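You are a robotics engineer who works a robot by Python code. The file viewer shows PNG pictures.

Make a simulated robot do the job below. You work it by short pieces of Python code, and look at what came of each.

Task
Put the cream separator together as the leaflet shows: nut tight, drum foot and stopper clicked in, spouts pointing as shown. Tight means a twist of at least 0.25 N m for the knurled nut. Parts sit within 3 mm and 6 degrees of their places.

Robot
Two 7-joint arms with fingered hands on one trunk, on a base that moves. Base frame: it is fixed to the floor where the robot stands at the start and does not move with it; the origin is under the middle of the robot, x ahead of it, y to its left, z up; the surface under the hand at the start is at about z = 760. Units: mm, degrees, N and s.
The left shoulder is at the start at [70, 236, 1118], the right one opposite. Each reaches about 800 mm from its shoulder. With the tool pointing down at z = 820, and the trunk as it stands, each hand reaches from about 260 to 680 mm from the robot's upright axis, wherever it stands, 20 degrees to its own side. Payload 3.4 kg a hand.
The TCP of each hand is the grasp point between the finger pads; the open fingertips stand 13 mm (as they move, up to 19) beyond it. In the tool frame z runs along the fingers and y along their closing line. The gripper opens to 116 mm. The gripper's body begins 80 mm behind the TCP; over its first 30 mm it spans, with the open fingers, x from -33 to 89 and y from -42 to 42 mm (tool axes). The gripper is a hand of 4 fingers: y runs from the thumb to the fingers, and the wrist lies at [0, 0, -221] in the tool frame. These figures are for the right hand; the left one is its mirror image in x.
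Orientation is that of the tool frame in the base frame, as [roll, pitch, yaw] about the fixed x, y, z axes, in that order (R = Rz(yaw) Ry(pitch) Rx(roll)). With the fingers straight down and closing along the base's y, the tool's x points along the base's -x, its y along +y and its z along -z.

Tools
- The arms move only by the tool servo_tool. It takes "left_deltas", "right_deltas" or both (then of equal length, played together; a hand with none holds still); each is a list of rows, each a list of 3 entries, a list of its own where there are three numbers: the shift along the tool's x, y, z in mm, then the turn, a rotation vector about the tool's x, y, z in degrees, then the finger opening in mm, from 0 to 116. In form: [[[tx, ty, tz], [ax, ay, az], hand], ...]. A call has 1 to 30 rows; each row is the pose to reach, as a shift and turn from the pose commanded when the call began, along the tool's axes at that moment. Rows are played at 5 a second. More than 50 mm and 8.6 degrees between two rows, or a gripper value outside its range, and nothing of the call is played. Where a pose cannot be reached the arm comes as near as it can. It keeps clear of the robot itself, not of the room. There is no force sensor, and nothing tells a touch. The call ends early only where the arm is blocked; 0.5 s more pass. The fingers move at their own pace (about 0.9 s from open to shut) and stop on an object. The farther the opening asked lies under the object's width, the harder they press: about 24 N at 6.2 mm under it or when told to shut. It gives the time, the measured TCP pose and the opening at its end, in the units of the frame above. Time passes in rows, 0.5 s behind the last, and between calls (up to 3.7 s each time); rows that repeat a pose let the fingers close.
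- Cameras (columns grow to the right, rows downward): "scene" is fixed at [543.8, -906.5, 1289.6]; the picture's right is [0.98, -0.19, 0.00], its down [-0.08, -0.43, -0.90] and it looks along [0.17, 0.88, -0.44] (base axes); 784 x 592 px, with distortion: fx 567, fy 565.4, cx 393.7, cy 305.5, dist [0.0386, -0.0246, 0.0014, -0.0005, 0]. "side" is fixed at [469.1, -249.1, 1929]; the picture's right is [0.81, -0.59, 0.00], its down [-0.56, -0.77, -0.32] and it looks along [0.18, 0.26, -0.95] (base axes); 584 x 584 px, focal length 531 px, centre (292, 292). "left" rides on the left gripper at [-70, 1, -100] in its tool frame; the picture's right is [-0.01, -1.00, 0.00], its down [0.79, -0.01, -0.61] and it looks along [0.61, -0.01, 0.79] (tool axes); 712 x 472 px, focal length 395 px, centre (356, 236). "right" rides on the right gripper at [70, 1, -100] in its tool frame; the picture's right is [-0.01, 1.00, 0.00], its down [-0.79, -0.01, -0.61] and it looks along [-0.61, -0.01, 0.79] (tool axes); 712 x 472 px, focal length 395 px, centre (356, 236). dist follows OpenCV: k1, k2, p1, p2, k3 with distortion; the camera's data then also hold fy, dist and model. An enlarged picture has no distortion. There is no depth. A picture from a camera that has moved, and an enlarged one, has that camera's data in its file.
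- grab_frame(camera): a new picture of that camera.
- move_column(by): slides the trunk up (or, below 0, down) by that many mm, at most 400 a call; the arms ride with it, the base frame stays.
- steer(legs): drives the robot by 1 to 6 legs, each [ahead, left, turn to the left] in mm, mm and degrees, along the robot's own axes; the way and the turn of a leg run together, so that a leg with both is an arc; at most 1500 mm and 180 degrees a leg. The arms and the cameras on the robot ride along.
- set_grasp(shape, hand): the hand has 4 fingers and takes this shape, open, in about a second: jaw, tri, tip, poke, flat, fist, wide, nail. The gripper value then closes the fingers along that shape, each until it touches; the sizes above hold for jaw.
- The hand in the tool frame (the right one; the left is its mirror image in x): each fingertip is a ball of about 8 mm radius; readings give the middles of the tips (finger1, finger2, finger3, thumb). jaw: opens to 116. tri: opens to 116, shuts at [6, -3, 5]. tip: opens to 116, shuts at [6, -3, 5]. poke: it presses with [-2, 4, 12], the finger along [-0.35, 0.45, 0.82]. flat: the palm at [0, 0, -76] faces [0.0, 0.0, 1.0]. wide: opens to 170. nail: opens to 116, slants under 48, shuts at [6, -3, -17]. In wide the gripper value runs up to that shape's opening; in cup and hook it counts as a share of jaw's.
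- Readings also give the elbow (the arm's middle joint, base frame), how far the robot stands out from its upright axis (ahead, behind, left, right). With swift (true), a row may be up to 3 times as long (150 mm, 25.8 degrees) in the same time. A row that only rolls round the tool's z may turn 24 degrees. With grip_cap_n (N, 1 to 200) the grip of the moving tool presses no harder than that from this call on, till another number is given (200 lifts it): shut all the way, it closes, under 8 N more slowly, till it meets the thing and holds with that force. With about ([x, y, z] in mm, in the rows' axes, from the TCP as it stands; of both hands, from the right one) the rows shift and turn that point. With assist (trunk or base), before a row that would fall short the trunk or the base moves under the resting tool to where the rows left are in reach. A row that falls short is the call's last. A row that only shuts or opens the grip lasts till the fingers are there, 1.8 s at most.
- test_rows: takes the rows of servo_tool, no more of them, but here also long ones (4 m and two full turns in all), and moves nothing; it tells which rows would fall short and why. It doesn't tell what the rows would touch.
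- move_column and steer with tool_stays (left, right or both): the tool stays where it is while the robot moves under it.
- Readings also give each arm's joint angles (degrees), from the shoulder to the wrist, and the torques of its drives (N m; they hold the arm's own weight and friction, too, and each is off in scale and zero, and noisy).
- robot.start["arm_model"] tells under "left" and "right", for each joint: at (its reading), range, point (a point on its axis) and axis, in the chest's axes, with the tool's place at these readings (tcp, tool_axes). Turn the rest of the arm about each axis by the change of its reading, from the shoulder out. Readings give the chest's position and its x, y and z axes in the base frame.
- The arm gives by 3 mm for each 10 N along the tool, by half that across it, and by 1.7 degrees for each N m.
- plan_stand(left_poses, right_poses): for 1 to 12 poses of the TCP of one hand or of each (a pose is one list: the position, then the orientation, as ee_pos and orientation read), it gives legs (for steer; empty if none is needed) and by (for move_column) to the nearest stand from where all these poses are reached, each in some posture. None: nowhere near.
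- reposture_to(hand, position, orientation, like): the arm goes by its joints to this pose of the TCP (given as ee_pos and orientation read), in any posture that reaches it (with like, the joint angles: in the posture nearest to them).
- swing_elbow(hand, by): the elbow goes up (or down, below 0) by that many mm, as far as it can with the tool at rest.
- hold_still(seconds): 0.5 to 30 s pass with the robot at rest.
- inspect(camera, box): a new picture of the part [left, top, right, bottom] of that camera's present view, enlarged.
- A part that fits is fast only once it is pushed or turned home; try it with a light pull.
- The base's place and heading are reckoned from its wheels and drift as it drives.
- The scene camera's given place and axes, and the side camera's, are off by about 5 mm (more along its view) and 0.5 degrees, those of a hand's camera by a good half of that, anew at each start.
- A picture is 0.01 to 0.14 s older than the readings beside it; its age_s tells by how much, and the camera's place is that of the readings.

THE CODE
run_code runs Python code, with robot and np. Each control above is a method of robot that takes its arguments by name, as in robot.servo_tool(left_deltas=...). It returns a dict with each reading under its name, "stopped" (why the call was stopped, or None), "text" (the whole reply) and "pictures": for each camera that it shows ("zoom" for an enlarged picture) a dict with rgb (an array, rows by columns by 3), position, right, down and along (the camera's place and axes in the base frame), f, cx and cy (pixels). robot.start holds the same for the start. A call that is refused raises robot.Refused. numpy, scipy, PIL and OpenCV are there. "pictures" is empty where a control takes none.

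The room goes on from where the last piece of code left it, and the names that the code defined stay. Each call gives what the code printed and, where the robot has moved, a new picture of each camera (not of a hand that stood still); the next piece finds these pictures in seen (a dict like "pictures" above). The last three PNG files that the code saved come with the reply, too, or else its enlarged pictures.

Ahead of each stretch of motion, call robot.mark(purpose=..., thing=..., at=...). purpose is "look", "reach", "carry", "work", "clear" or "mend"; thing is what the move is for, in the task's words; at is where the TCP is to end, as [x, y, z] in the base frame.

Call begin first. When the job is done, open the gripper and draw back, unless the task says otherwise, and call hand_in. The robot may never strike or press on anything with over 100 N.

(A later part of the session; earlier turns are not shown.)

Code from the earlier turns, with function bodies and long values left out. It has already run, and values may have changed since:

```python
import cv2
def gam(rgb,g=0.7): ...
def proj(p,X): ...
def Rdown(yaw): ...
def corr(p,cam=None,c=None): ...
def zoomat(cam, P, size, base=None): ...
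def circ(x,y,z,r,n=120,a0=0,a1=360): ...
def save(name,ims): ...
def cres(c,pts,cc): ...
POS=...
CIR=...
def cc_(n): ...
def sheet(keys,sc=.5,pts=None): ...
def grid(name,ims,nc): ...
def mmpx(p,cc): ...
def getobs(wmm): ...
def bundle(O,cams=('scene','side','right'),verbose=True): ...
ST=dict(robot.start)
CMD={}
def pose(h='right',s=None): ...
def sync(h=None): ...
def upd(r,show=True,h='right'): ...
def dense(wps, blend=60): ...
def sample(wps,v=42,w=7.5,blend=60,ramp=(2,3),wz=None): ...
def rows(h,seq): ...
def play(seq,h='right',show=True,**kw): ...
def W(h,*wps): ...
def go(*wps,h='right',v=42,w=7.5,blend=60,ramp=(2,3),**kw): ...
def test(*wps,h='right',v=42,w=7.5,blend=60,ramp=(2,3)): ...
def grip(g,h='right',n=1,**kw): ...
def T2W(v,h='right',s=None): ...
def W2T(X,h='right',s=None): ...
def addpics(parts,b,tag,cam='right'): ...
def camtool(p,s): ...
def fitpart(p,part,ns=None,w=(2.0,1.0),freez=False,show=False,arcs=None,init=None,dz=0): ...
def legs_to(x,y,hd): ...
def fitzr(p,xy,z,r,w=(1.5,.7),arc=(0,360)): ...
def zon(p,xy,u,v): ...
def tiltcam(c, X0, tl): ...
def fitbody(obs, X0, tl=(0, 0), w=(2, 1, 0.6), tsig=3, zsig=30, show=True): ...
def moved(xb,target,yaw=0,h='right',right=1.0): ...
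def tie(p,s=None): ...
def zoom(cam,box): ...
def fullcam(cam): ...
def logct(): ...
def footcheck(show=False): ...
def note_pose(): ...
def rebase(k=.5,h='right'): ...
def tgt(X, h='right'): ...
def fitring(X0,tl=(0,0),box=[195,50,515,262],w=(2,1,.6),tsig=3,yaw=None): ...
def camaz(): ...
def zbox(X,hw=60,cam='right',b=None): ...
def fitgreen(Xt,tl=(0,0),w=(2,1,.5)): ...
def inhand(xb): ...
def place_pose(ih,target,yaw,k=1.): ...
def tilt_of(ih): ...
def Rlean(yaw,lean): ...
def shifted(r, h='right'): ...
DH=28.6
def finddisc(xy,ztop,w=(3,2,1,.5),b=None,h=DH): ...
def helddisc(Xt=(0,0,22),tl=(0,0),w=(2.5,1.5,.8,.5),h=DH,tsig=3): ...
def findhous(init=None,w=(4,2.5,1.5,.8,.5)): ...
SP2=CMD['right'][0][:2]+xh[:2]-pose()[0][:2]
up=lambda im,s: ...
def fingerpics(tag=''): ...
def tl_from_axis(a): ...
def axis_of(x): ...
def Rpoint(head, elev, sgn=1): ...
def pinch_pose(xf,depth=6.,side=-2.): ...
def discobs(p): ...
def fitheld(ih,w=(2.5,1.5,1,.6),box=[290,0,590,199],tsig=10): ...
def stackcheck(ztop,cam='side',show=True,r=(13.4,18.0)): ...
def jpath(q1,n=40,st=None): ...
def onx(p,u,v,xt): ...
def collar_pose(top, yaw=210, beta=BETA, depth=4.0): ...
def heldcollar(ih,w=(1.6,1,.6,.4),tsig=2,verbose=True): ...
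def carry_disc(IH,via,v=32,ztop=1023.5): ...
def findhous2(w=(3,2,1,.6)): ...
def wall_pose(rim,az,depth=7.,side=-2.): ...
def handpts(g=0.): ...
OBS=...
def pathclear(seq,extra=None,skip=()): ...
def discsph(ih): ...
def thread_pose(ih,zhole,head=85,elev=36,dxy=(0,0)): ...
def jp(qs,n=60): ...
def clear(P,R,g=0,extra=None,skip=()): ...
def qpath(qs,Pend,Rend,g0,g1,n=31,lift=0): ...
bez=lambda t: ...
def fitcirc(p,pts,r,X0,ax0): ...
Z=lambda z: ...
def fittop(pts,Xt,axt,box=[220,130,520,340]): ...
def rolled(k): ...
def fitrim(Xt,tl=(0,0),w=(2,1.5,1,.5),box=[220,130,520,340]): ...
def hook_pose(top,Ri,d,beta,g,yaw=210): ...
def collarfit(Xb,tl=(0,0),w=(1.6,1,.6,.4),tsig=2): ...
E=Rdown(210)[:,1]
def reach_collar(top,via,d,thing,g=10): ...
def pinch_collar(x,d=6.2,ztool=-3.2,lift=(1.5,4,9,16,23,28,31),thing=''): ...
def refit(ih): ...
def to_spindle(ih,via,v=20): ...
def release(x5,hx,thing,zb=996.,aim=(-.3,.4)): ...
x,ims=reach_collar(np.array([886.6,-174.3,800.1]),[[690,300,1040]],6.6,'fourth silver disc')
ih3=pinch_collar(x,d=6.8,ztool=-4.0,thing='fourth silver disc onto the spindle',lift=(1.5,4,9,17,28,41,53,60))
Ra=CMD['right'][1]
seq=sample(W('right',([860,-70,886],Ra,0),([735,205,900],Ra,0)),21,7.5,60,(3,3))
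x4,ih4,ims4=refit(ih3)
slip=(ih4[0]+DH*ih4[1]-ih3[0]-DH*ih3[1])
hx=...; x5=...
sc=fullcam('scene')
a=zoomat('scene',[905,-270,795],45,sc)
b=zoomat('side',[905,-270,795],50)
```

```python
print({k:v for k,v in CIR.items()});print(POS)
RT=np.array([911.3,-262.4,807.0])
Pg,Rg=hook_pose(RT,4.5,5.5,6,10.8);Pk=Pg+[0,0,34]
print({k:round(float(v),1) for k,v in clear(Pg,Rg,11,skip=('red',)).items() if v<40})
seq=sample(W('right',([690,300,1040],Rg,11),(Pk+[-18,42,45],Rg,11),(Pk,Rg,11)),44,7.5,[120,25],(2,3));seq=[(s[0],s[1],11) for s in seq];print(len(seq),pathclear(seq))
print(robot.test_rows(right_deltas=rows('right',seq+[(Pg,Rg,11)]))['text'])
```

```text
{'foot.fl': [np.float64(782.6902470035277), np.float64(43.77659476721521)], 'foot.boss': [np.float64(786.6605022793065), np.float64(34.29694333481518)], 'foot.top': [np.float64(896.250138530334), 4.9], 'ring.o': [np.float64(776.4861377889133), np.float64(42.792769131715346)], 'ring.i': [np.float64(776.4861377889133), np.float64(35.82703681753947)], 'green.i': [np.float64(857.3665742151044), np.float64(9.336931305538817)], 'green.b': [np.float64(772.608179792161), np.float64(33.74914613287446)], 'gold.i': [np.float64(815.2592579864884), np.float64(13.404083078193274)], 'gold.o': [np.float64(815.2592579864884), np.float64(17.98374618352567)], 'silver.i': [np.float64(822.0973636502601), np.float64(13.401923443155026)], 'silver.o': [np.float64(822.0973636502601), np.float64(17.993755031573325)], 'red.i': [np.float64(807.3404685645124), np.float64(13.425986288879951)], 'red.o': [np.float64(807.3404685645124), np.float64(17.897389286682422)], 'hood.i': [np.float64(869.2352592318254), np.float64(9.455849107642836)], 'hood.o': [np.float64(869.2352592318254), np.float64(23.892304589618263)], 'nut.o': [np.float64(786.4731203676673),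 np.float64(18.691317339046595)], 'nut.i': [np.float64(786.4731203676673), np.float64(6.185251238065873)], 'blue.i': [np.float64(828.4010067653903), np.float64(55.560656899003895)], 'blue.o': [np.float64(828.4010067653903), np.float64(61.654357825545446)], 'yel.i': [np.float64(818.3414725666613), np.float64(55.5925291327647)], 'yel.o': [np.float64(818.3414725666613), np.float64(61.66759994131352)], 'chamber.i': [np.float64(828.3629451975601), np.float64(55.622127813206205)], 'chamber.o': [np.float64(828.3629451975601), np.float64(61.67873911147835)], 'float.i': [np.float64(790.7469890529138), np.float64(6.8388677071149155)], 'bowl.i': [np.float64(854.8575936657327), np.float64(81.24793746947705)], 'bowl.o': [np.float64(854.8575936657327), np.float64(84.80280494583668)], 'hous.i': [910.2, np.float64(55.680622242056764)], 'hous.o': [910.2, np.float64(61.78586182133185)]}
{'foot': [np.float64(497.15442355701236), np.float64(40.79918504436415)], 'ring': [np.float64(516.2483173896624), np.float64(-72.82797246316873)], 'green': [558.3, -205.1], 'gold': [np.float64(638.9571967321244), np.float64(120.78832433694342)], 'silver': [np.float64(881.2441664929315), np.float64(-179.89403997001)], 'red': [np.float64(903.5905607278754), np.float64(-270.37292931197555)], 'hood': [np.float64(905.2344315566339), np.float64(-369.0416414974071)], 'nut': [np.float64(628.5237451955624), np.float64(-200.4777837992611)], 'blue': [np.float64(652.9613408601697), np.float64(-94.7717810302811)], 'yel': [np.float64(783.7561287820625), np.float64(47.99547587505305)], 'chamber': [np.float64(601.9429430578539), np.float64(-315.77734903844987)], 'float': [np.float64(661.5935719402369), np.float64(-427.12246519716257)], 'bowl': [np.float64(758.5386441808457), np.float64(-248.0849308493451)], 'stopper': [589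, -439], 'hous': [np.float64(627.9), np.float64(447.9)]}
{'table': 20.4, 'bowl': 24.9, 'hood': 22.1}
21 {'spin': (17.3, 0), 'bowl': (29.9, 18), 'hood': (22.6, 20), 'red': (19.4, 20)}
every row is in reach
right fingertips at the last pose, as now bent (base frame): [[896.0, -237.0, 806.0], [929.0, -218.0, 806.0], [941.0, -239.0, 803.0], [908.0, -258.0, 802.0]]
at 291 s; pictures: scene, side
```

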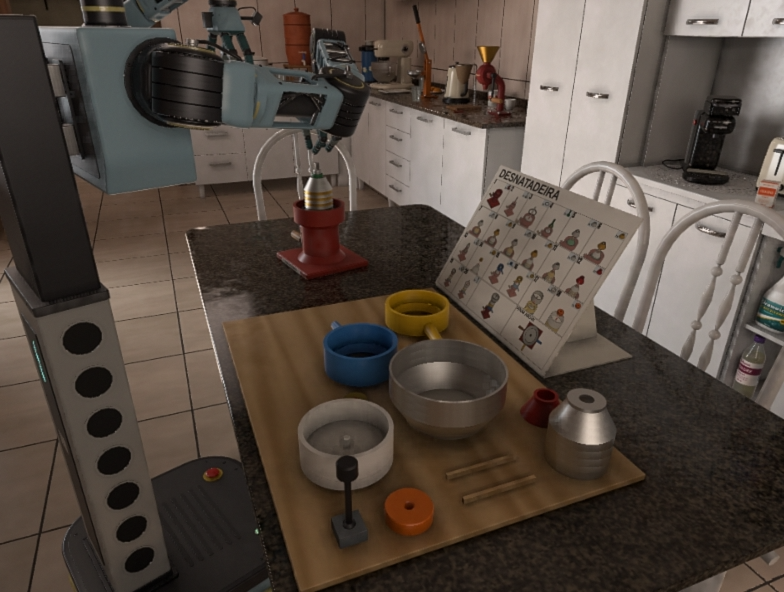

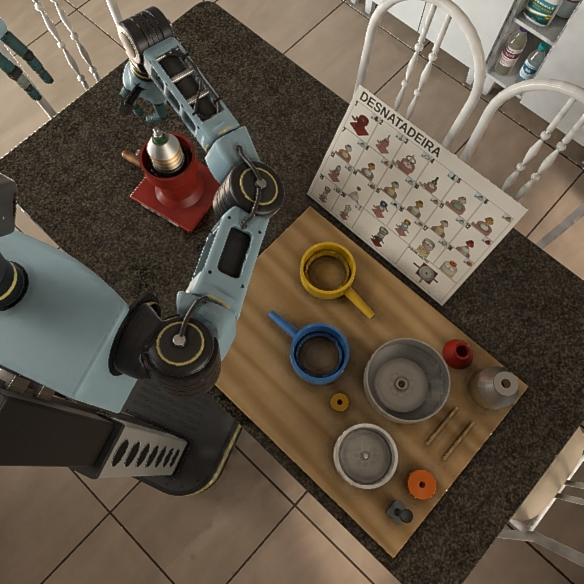

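```python
robot.mark(purpose='reach',thing='red top disc',at=Pg.round(1).tolist())
play(seq)
HR=35.4
x,e,ims=finddisc(RT[:2],807.0,h=HR);print(x,x[2]+HR,e)
p=zoom('right',[130,0,470,225]);A=camaz()
c=corr(p);im=gam(p['rgb']).copy()
for z,r in((771.5,33.7),(771.5,36.5),(801.5,17.9)):
    for u,v in proj(c,circ(x[0],x[1],z,r,n=60)): cv2.circle(im,(int(u),int(v)),1,(0,255,255),-1)
save('a.png',ims+[im])
```

```text
t 296.5 stop None right [ 919.3 -239.6  843.1] [174.1, -0.1, -150.1] w 11.0 | err [ 0.2  -1.69  1.33] [-0.14  0.04 -0.1 ]
  q [48.7, 73.8, -65.2, 45.1, 98.4, -74.7, -122.3] tq [6.78, 8.63, 4.74, -0.43, 0.11, -0.13, -0.24] elb [639.8, -225.8, 1158.4] chest [258.8, 117.7, 1217.3]
  tips [[18.8, 13.1, 4.8], [-19.6, 14.7, 3.6], [-19.4, -14.4, 3.6], [19.3, -14.0, 5.1]]
[ 911.67 -263.54  769.95    0.     -0.  ] 805.3539308453713 0.91
at 296 s; pictures: scene, right, side, a.png
```

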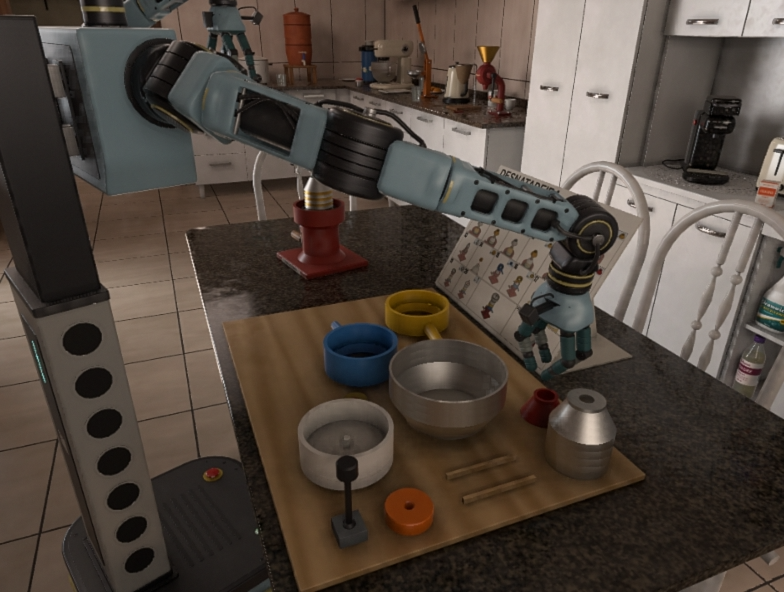

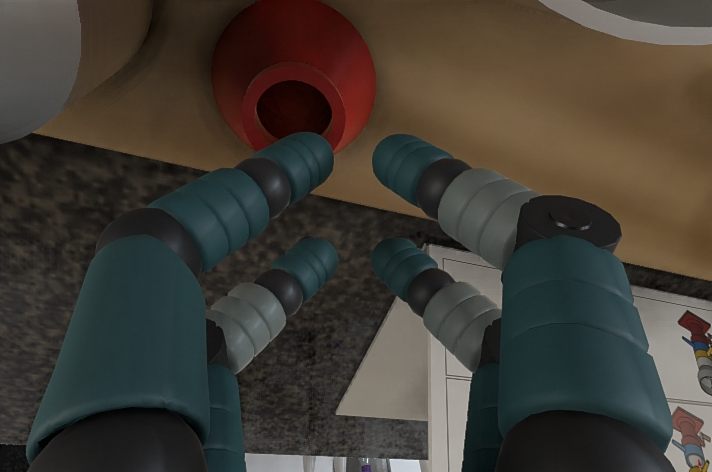

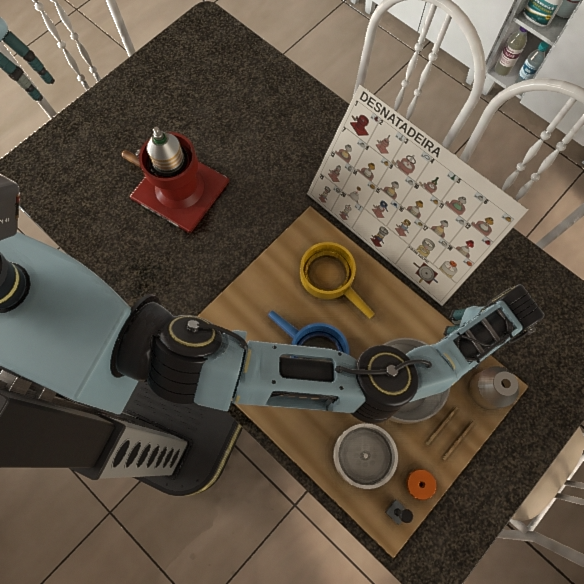

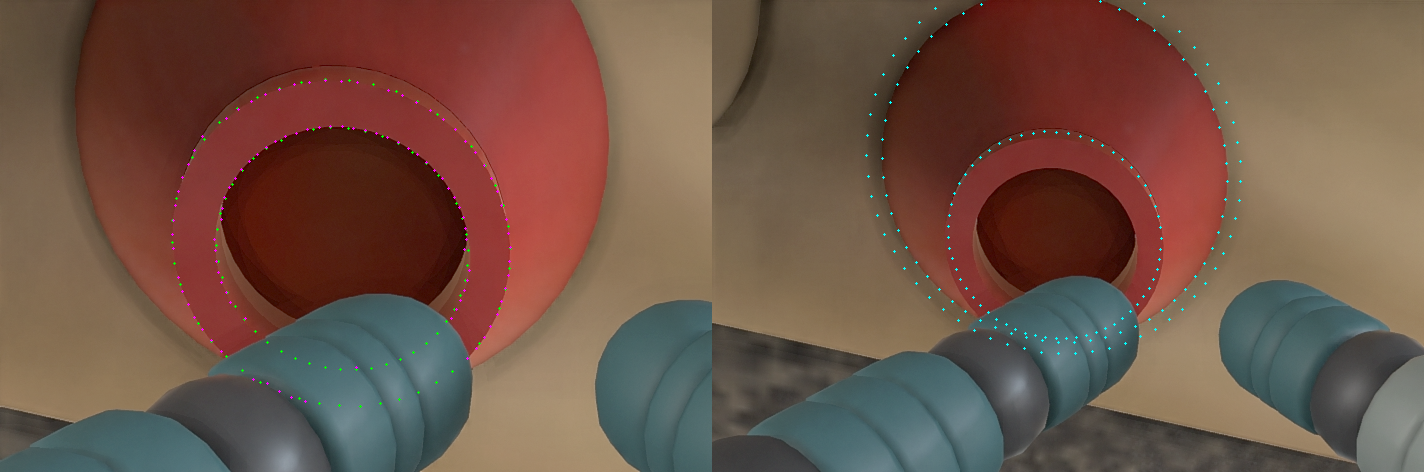

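```python
DH0=DH;DH=34.6
def collarfit(Xb,tl=(0,0),w=(1.6,1,.6,.4),tsig=2):
    A=camaz();p=zoom('right',[130,0,470,225])
    o=[(p,DH,17.9,(A+135,A+265)),(p,DH,13.4,(A+145,A+255)),(p,0,33.7,(A+100,A+160)),(p,0,33.7,(A+200,A+290))]
    x,e,ims=fitbody(o,Xb,tl,w=w,tsig=tsig);ih=inhand(x);a=ih[1];top=ih[0]+DH*a;out=[]
    for t in (ST['right_fingertips'][3],ST['right_fingertips'][0]):
        d=np.array(t)-top;h=d@a;out.append((round(float(np.linalg.norm(d-h*a)),1),round(float(-h),1)))
    print('disc',x,e,'top in tool',top,'beta',round(np.degrees(np.arctan2(a[1],-a[2])),1),'side',round(np.degrees(np.arcsin(a[0])),1),'thumb(R,d)',out[0],'finger',out[1]);return x,ih,ims
x,_,_=collarfit([911.6,-263.5,771.6],tsig=.1)
top=x[:3]+[0,0,DH];off=CMD['right'][0]-pose()[0]
Pa,Ra=hook_pose(top+off,4.0,5.3,6,11.)
play([(Pa+[0,0,dz]-E*dz*.1,Ra,11) for dz in(26,15,7,2,0)])
x1,ih1,ims1=collarfit(x[:3],tsig=.1);save('a.png',up(ims1[0],1.5))
```

```text
disc [ 911.41 -263.65  771.69   -0.     -0.01] 0.23 top in tool [ 18.77 -20.61  34.91] beta 5.9 side 0.1 thumb(R,d) (3.5, -30.3) finger (30.4, -33.4)
t 298.0 stop None right [ 918.8 -239.   806.5] [174.1, -0.1, -150.1] w 11.0 | err [-0.4  -1.19  0.56] [-0.14  0.04 -0.1 ]
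  q [46.5, 68.0, -64.8, 37.0, 98.8, -71.8, -126.2] tq [8.05, 8.31, 4.38, -1.05, 0.01, -0.27, -0.3] elb [650.3, -207.7, 1139.6] chest [258.8, 117.8, 1217.3]
  tips [[18.8, 13.1, 4.8], [-19.6, 14.7, 3.6], [-19.4, -14.4, 3.6], [19.3, -14.0, 5.1]]
disc [ 911.48 -263.99  771.16   -0.01   -0.  ] 0.29 top in tool [ 18.8  -18.    -1.08] beta 5.9 side 0.1 thumb(R,d) (4.6, 5.7) finger (31.5, 2.7)
at 298 s; pictures: scene, right, side, a.png
```

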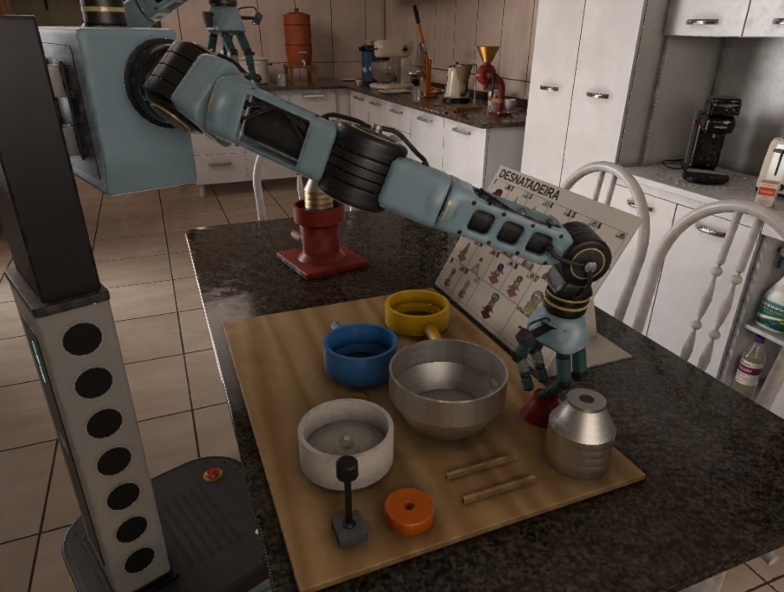

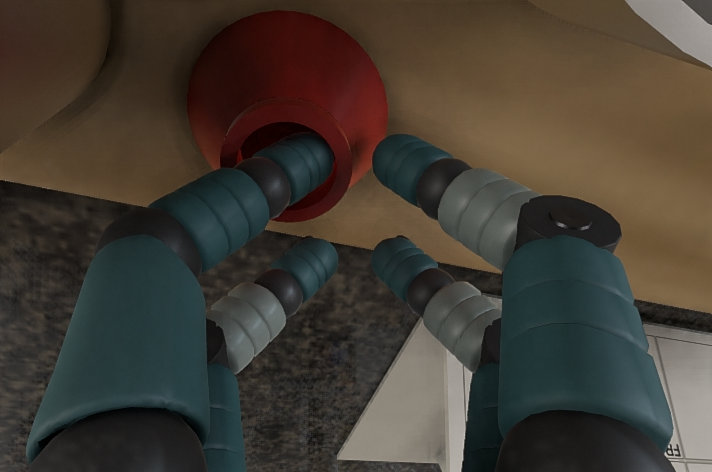

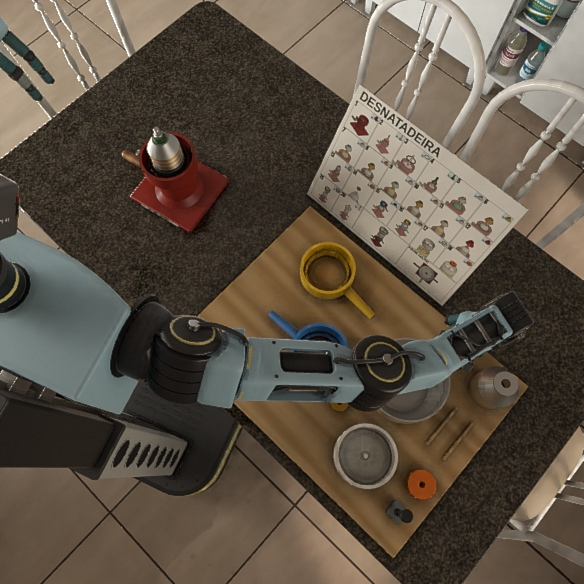

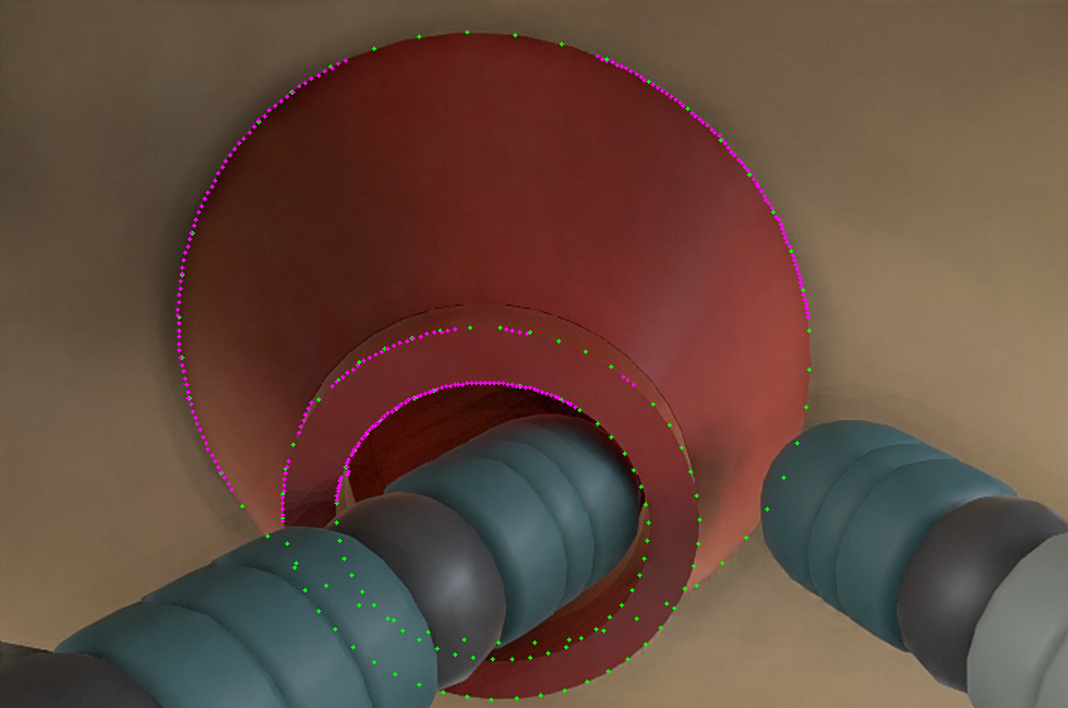

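```python
t=ih1[0]+DH*ih1[1];dl=Ra@(t-np.array([19.2,-15.3,-1.8]));print(dl)
play([(Pa+dl*[1,1,0]+[0,0,dl[2]*k],Ra,0) for k in(.2,.5,.8,1)],grip_cap_n=12,show=False)
x2,ih2,ims2=collarfit(x1[:3]);P1=CMD['right'][0].copy()
robot.mark(purpose='carry',thing='red top disc onto the spindle',at=[639,469,1027])
play([(P1+[0,0,dz],Ra,0) for dz in(1.5,4,9,17,28,41,53,60)])
x3,ih3,ims3=refit(ih2);save('a.png',ims2+ims3)
```

```text
[ 1.65 -2.06 -1.  ]
disc [ 909.58 -262.99  771.47   -2.59    0.54] 0.36 top in tool [ 18.32 -13.04  -0.44] beta 7.9 side -1.7 thumb(R,d) (8.1, 3.3) finger (23.6, 2.2)
t 301.6 stop None right [ 920.1 -240.2  865.9] [174.1, -0.1, -150.1] w 0.1 | err [-0.75 -0.33  0.95] [-0.14  0.04 -0.1 ]
  q [49.2, 76.0, -62.7, 48.1, 96.8, -77.5, -120.9] tq [8.09, 8.46, 5.39, -0.37, 0.12, -0.26, -0.28] elb [636.2, -232.5, 1165.5] chest [258.8, 117.7, 1217.3]
  tips [[19.3, 9.1, 5.4], [-19.1, 5.0, 4.3], [-18.5, -6.8, 4.2], [18.7, -6.5, 5.0]]
disc [ 909.33 -258.14  829.79    4.77    2.63] 0.33 top in tool [ 18.33 -13.57   0.31] beta 0.5 side 0.2 thumb(R,d) (7.1, 4.6) finger (22.7, 4.9)
at 302 s; pictures: scene, right, side, a.png
```

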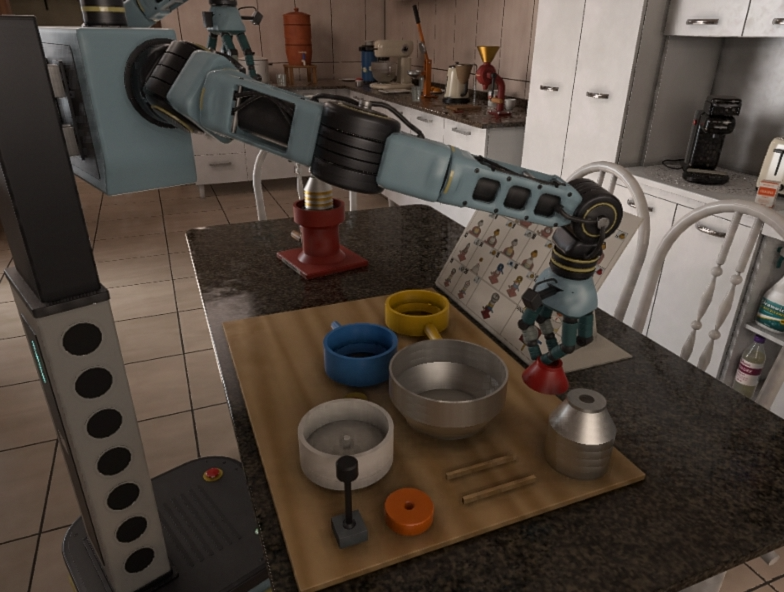

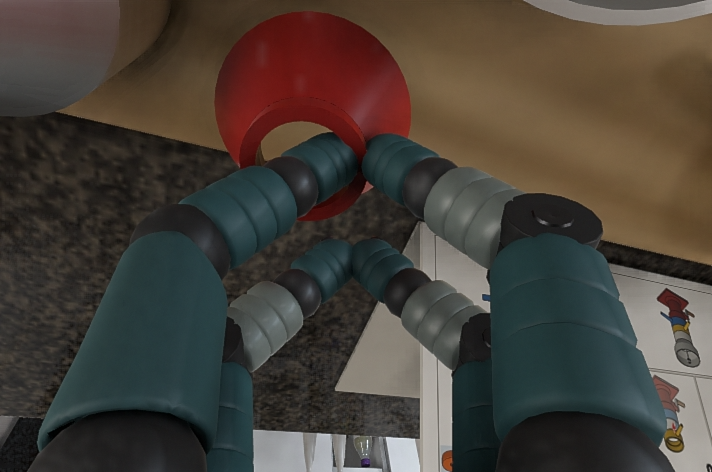

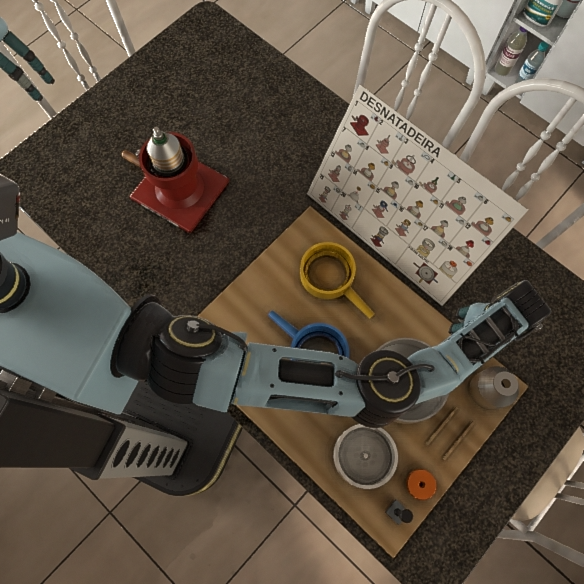

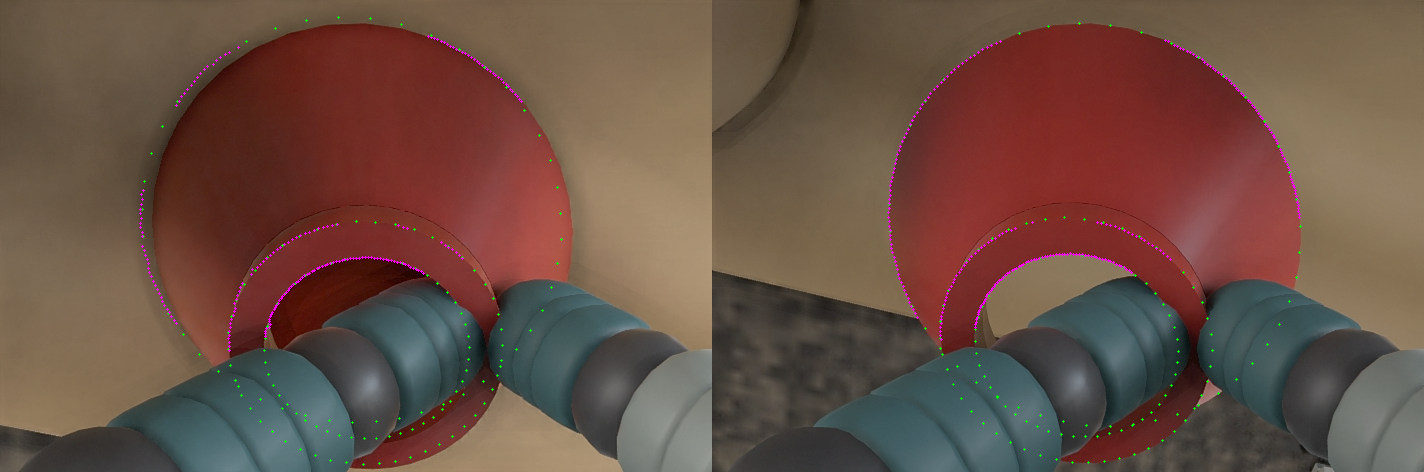

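```python
OBS.pop('red')
Ra=place_pose(ih3,[0,0,0],210)[1]
seq=sample(W('right',([880,-130,893],Ra,0),([740,195,905],Ra,0)),26,7.5,70,(3,3));pc=pathclear(seq,discsph(ih3));print(len(seq),pc);assert min(v[0] for v in pc.values())>5
play(seq,show=False);x4,ih4,ims4=refit(ih3)
slip=(ih4[0]+DH*ih4[1]-ih3[0]-DH*ih3[1]);print('slip',slip)
if slip[2]<1.0 and np.linalg.norm(slip)<2:
    Pe,Re=place_pose(ih4,[SP2[0]+.2,SP2[1]-.2,1026.5-DH],210)
    wp=[([680,335,1000],Ra,0),(Pe+[4,-52,34],Re,0),(Pe+[0,0,29],Re,0),(Pe,Re,0)]
    seq=sample(W('right',*wp),24,7.5,[80,35,12],(3,4));pc=pathclear(seq[:-5],discsph(ih4));print(len(seq),pc);assert min(v[0] for v in pc.values())>3
    play(seq);x5,ih5,ims5=refit(ih4);h=findhous();hx=h[0];save('a.png',ims5+h[1]);print('off axis',x5[:2]-hx[:2])
else: save('a.png',ims4)
```

```text
22 {'bowl': (11.3, 3), 'hood': (32.3, 0)}
disc [728.11 175.76 868.78   2.11   1.93] 0.48 top in tool [ 18.21 -13.93   0.99] beta -2.1 side -0.3 thumb(R,d) (7.3, 4.3) finger (22.9, 3.2)
slip [-0.13 -0.36  0.68]
19 {'cone': (35.4, 12), 'spin': (11.4, 13)}
t 312.1 stop None right [ 637.6  467.6 1025.7] [-178.0, 0.3, -150.2] w 0.1 | err [ 0.06  0.11 -1.39] [ 0.06  0.07 -0.21]
  q [88.5, -15.7, -78.8, 45.0, 79.4, -98.5, -29.2] tq [12.82, -0.54, 5.15, 0.82, 0.05, -0.24, -0.27] elb [607.4, 169.2, 1216.3] chest [259.1, 121.8, 1217.6]
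  tips [[19.2, 9.0, 3.3], [-19.1, 5.0, 4.3], [-18.5, -6.8, 4.2], [18.7, -6.5, 5.0]]
disc [628.29 446.59 990.33   0.33   0.72] 0.44 top in tool [ 18.24 -13.96   1.17] beta -2.6 side -0.8 thumb(R,d) (7.3, 4.2) finger (22.9, 3.2)
housing [629.09 445.82  -0.     0.     0.  ] 0.22
off axis [-0.8   0.78]
at 312 s; pictures: scene, right, side, a.png
```

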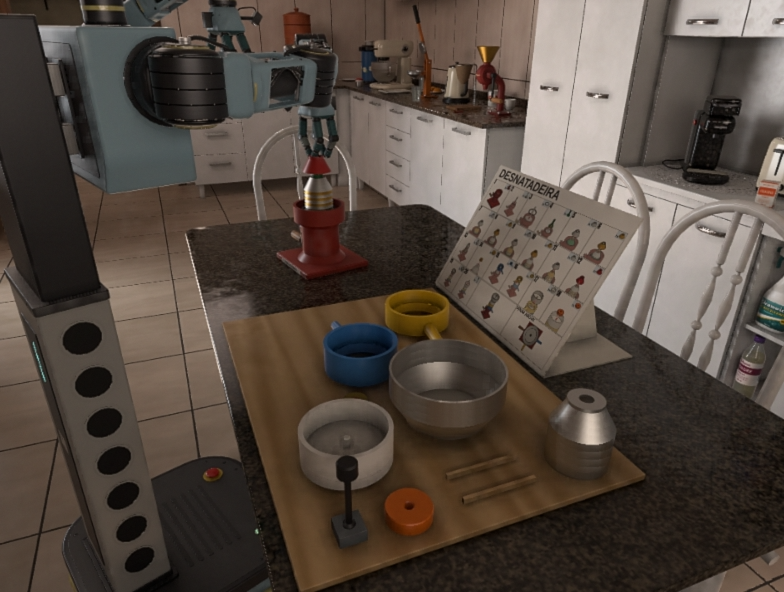

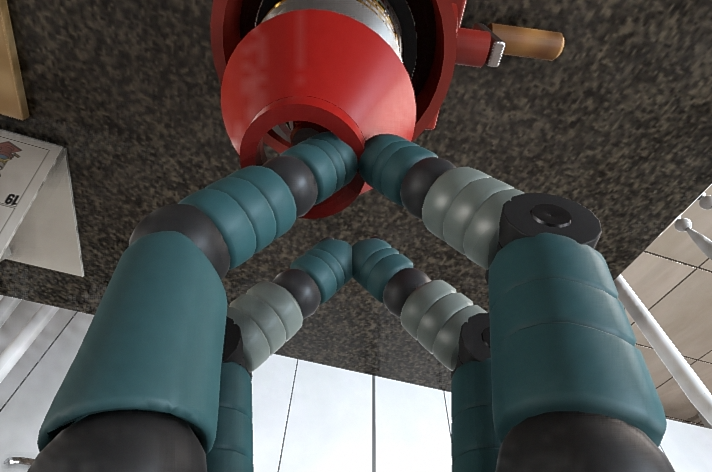

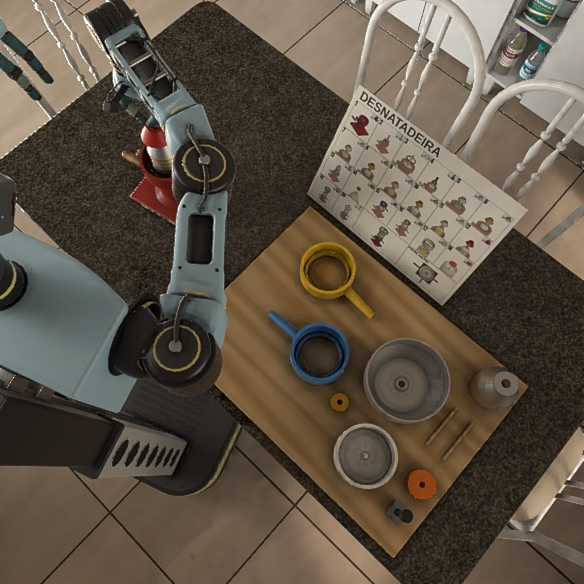

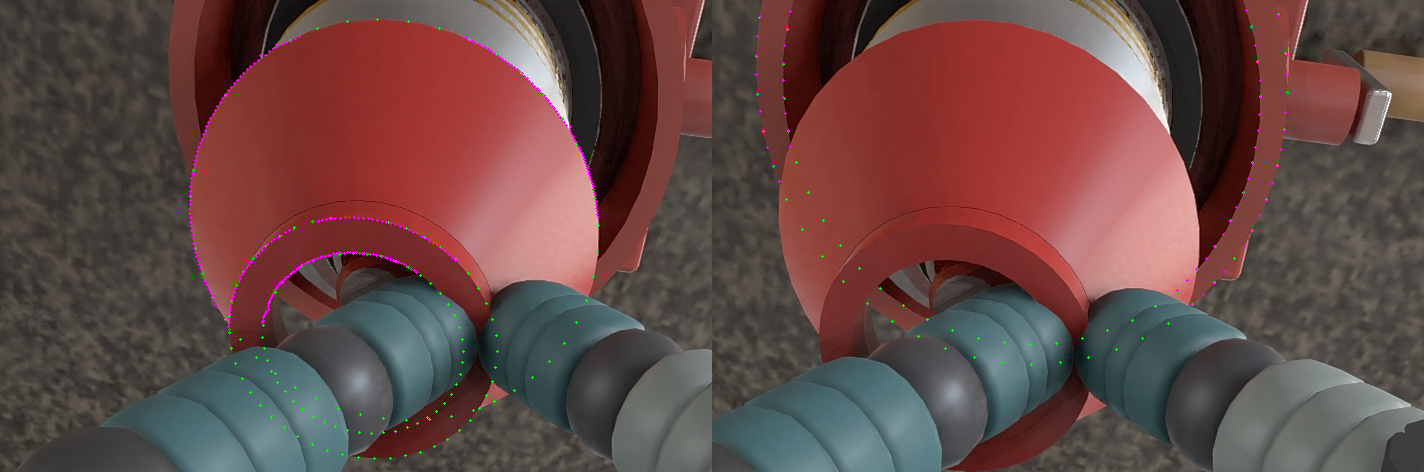

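```python
release(x5,hx,'red top disc',zb=990.3,aim=(-.1,.2))
sc=fullcam('scene');a=zoomat('scene',[905,-369,820],65,sc);b=zoomat('side',[905,-369,820],70);save('b.png',[gam(a['rgb']),gam(b['rgb'])])
```

```text
t 314.6 stop None right [ 637.7  467.3 1042.2] [-178.0, 0.3, -150.2] w 6.8 | err [-0.47  0.33 -0.86] [ 0.06  0.07 -0.21]
  q [90.0, -16.0, -77.6, 44.3, 79.8, -100.0, -29.6] tq [13.64, -0.97, 5.3, 0.36, 0.04, -0.26, -0.29] elb [603.0, 167.7, 1223.2] chest [259.0, 121.8, 1217.6]
  tips [[19.9, 12.2, 4.6], [-18.8, 12.1, 5.6], [-19.3, -10.5, 4.9], [18.5, -12.1, 4.5]]
at 315 s; pictures: scene, right, side, a.png, b.png
```

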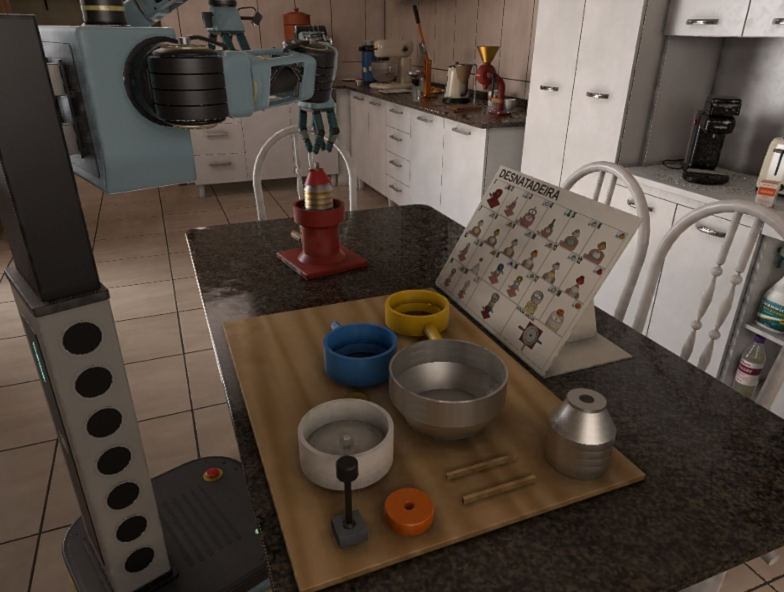

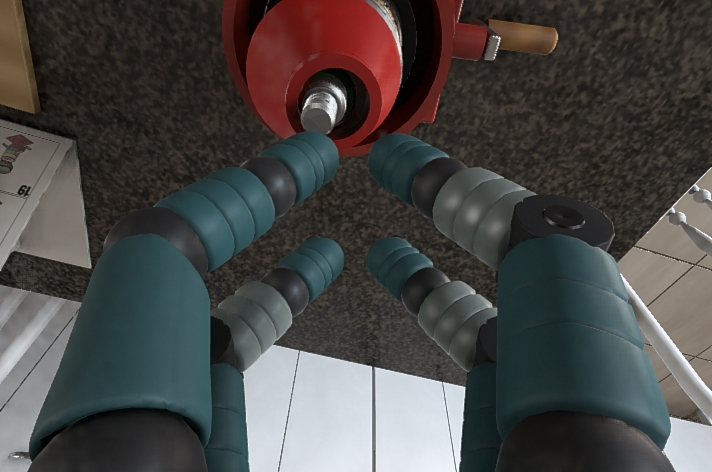

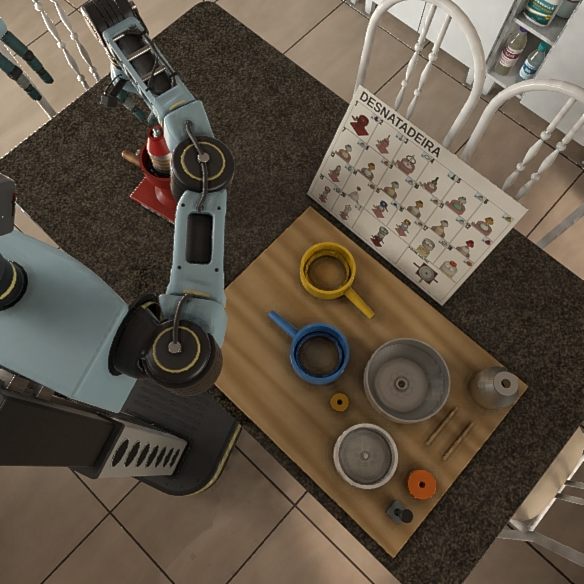

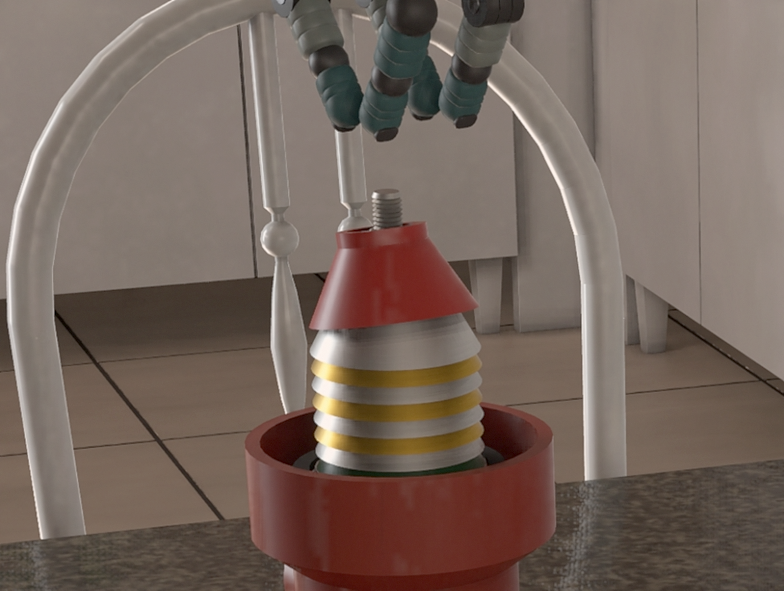

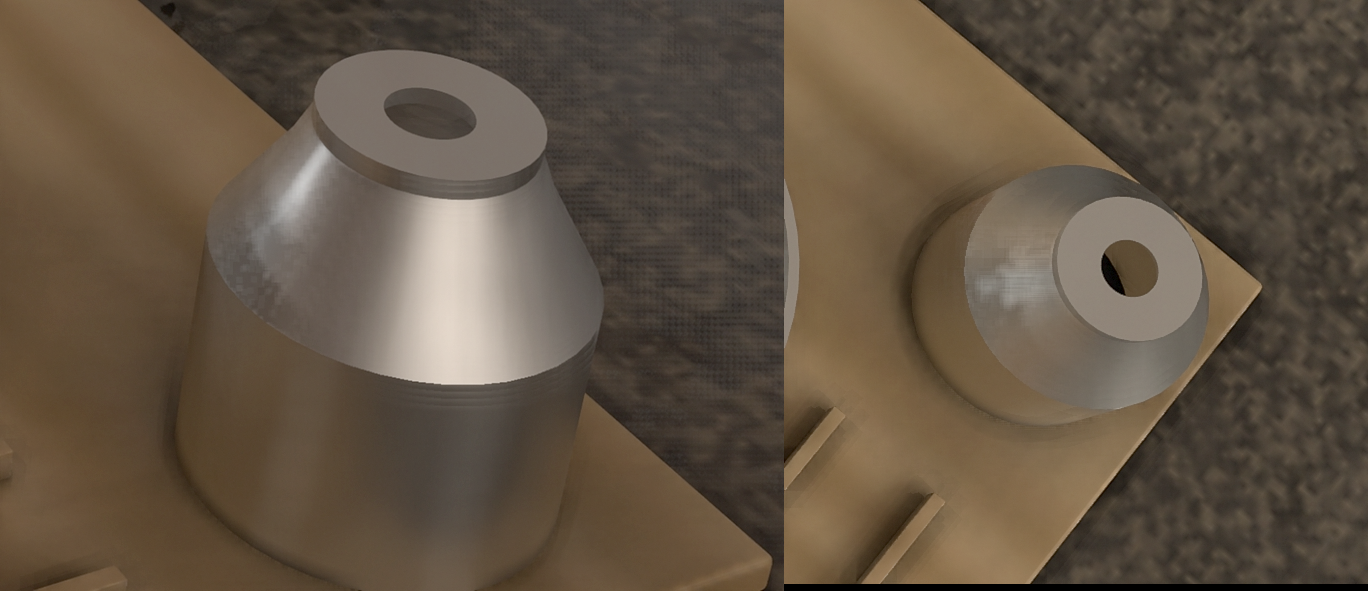

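```python
b=fullcam('right');p=zoom('right',[210,0,450,159])
pts=[(334,53),(368,68),(381,98),(369,130),(340,143),(300,131),(286,98),(301,66)]
y,er=fitcirc(b,pts,17.9,[627,448,997],np.array([-.1,.1,1])/1.01);print(y,er)
x0=np.r_[y[:3]-DH*axis_of(y),y[3:]];A=camaz()
x,e,ims=fitbody([(p,DH,13.4),(p,DH,17.9),(p,0,33.7,(A+200,A+290)),(p,0,33.7,(A+100,A+160))],x0[:3],x0[3:],w=(2.5,1.5,1,.5),tsig=20)
h=findhous();hx=h[0];a=axis_of(x);print(x,e,'top',x[:3]+DH*a-[hx[0],hx[1],0],'ledge',x[:3]+21.7*a-[hx[0],hx[1],0],'axis',a)
sc=fullcam('scene');z=zoomat('scene',[630.5,440.9,985],35,sc)
xs,e,ims2=fitbody([(z,DH,17.9,(170,370)),(z,0,33.7,(190,350))],x[:3]-[hx[0],hx[1],0]+[629.5,439.5,1],x[3:],w=(2.5,1.5,1,.5),tsig=10);print(xs,e)
save('a.png',ims+ims2)
```

```text
[625.61 449.72 991.6   -8.53   3.21] 0.6000818096706918
housing [628.38 446.19   0.74   0.     0.  ] 0.15
[627.17 444.47 962.08  -9.25  -3.43] 0.65 top [ -3.26   3.84 996.17] ledge [ -2.5    1.77 983.46] axis [-0.06  0.16  0.99]
[627.68 399.24 971.57  -9.16  -4.93] 0.25
at 315 s; pictures: a.png
```

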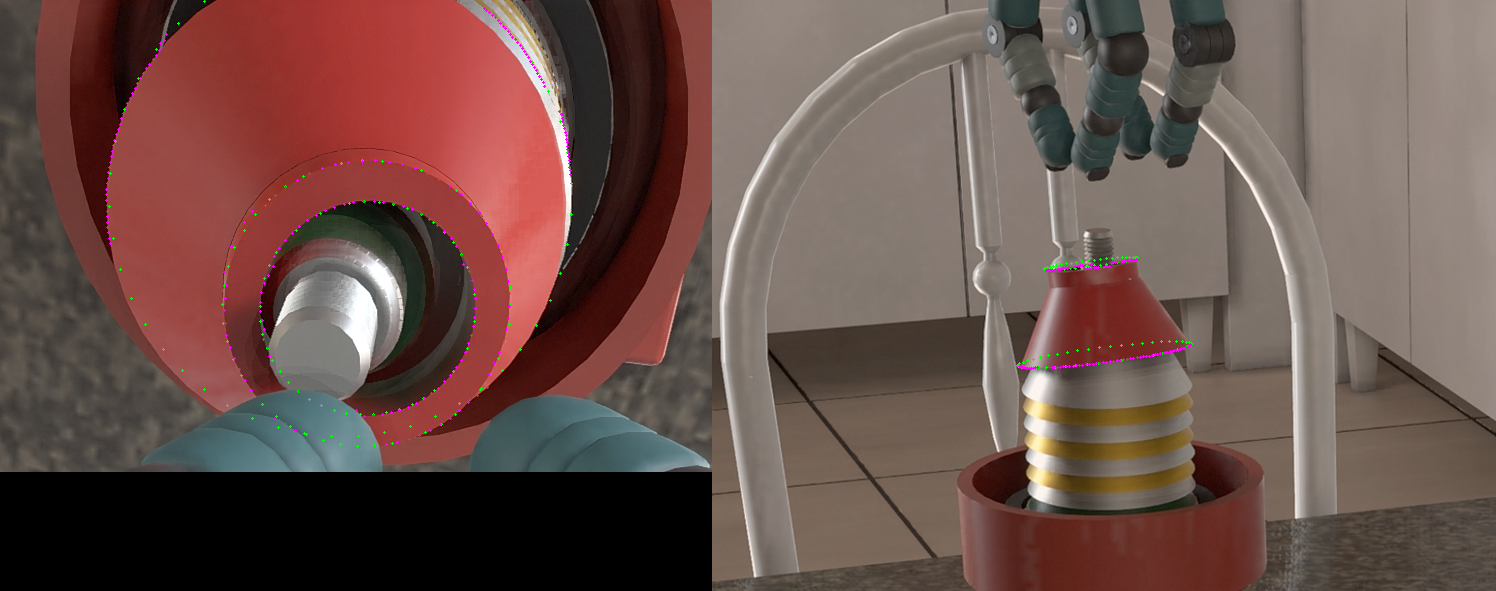

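```python
R0=Rdown(210);Pn=np.array([*SP2,996.3])-19*R0[:,0]+[-.1,0,0]
robot.mark(purpose='mend',thing='red top disc, caught askew on the tube',at=Pn.round(1).tolist())
P0,Rq=CMD['right']
seq=[(P0*.5+.5*(Pn+[0,0,42]),R0,34),(Pn+[0,0,32],R0,58),(Pn+[0,0,18],R0,58),(Pn+[0,0,6],R0,58),(Pn,R0,58),(Pn,R0,48),(Pn,R0,42),(Pn,R0,36),(Pn,R0,36)]
play(seq,grip_cap_n=5)
sc=fullcam('scene');a=zoomat('scene',[630.5,440.9,970],70,sc);p=zoom('right',[230,30,490,203]);save('a.png',[gam(a['rgb']),gam(p['rgb'])])
```

```text
t 317.5 stop None right [643.9 456.1 995.5] [-179.8, -0.3, -150.3] w 36.3 | err [-1.01  0.1  -0.8 ] [-0.32  0.16 -0.3 ]
  q [83.7, -10.2, -78.8, 52.3, 77.6, -96.0, -27.8] tq [13.83, -1.74, 5.7, 1.05, 0.05, -0.21, -0.25] elb [626.9, 148.0, 1194.3] chest [259.1, 121.7, 1217.6]
  tips [[19.4, 25.8, 3.5], [-19.4, 25.1, 4.4], [-18.8, -25.1, 4.5], [17.9, -25.4, 5.0]]
at 318 s; pictures: scene, right, side, a.png
```

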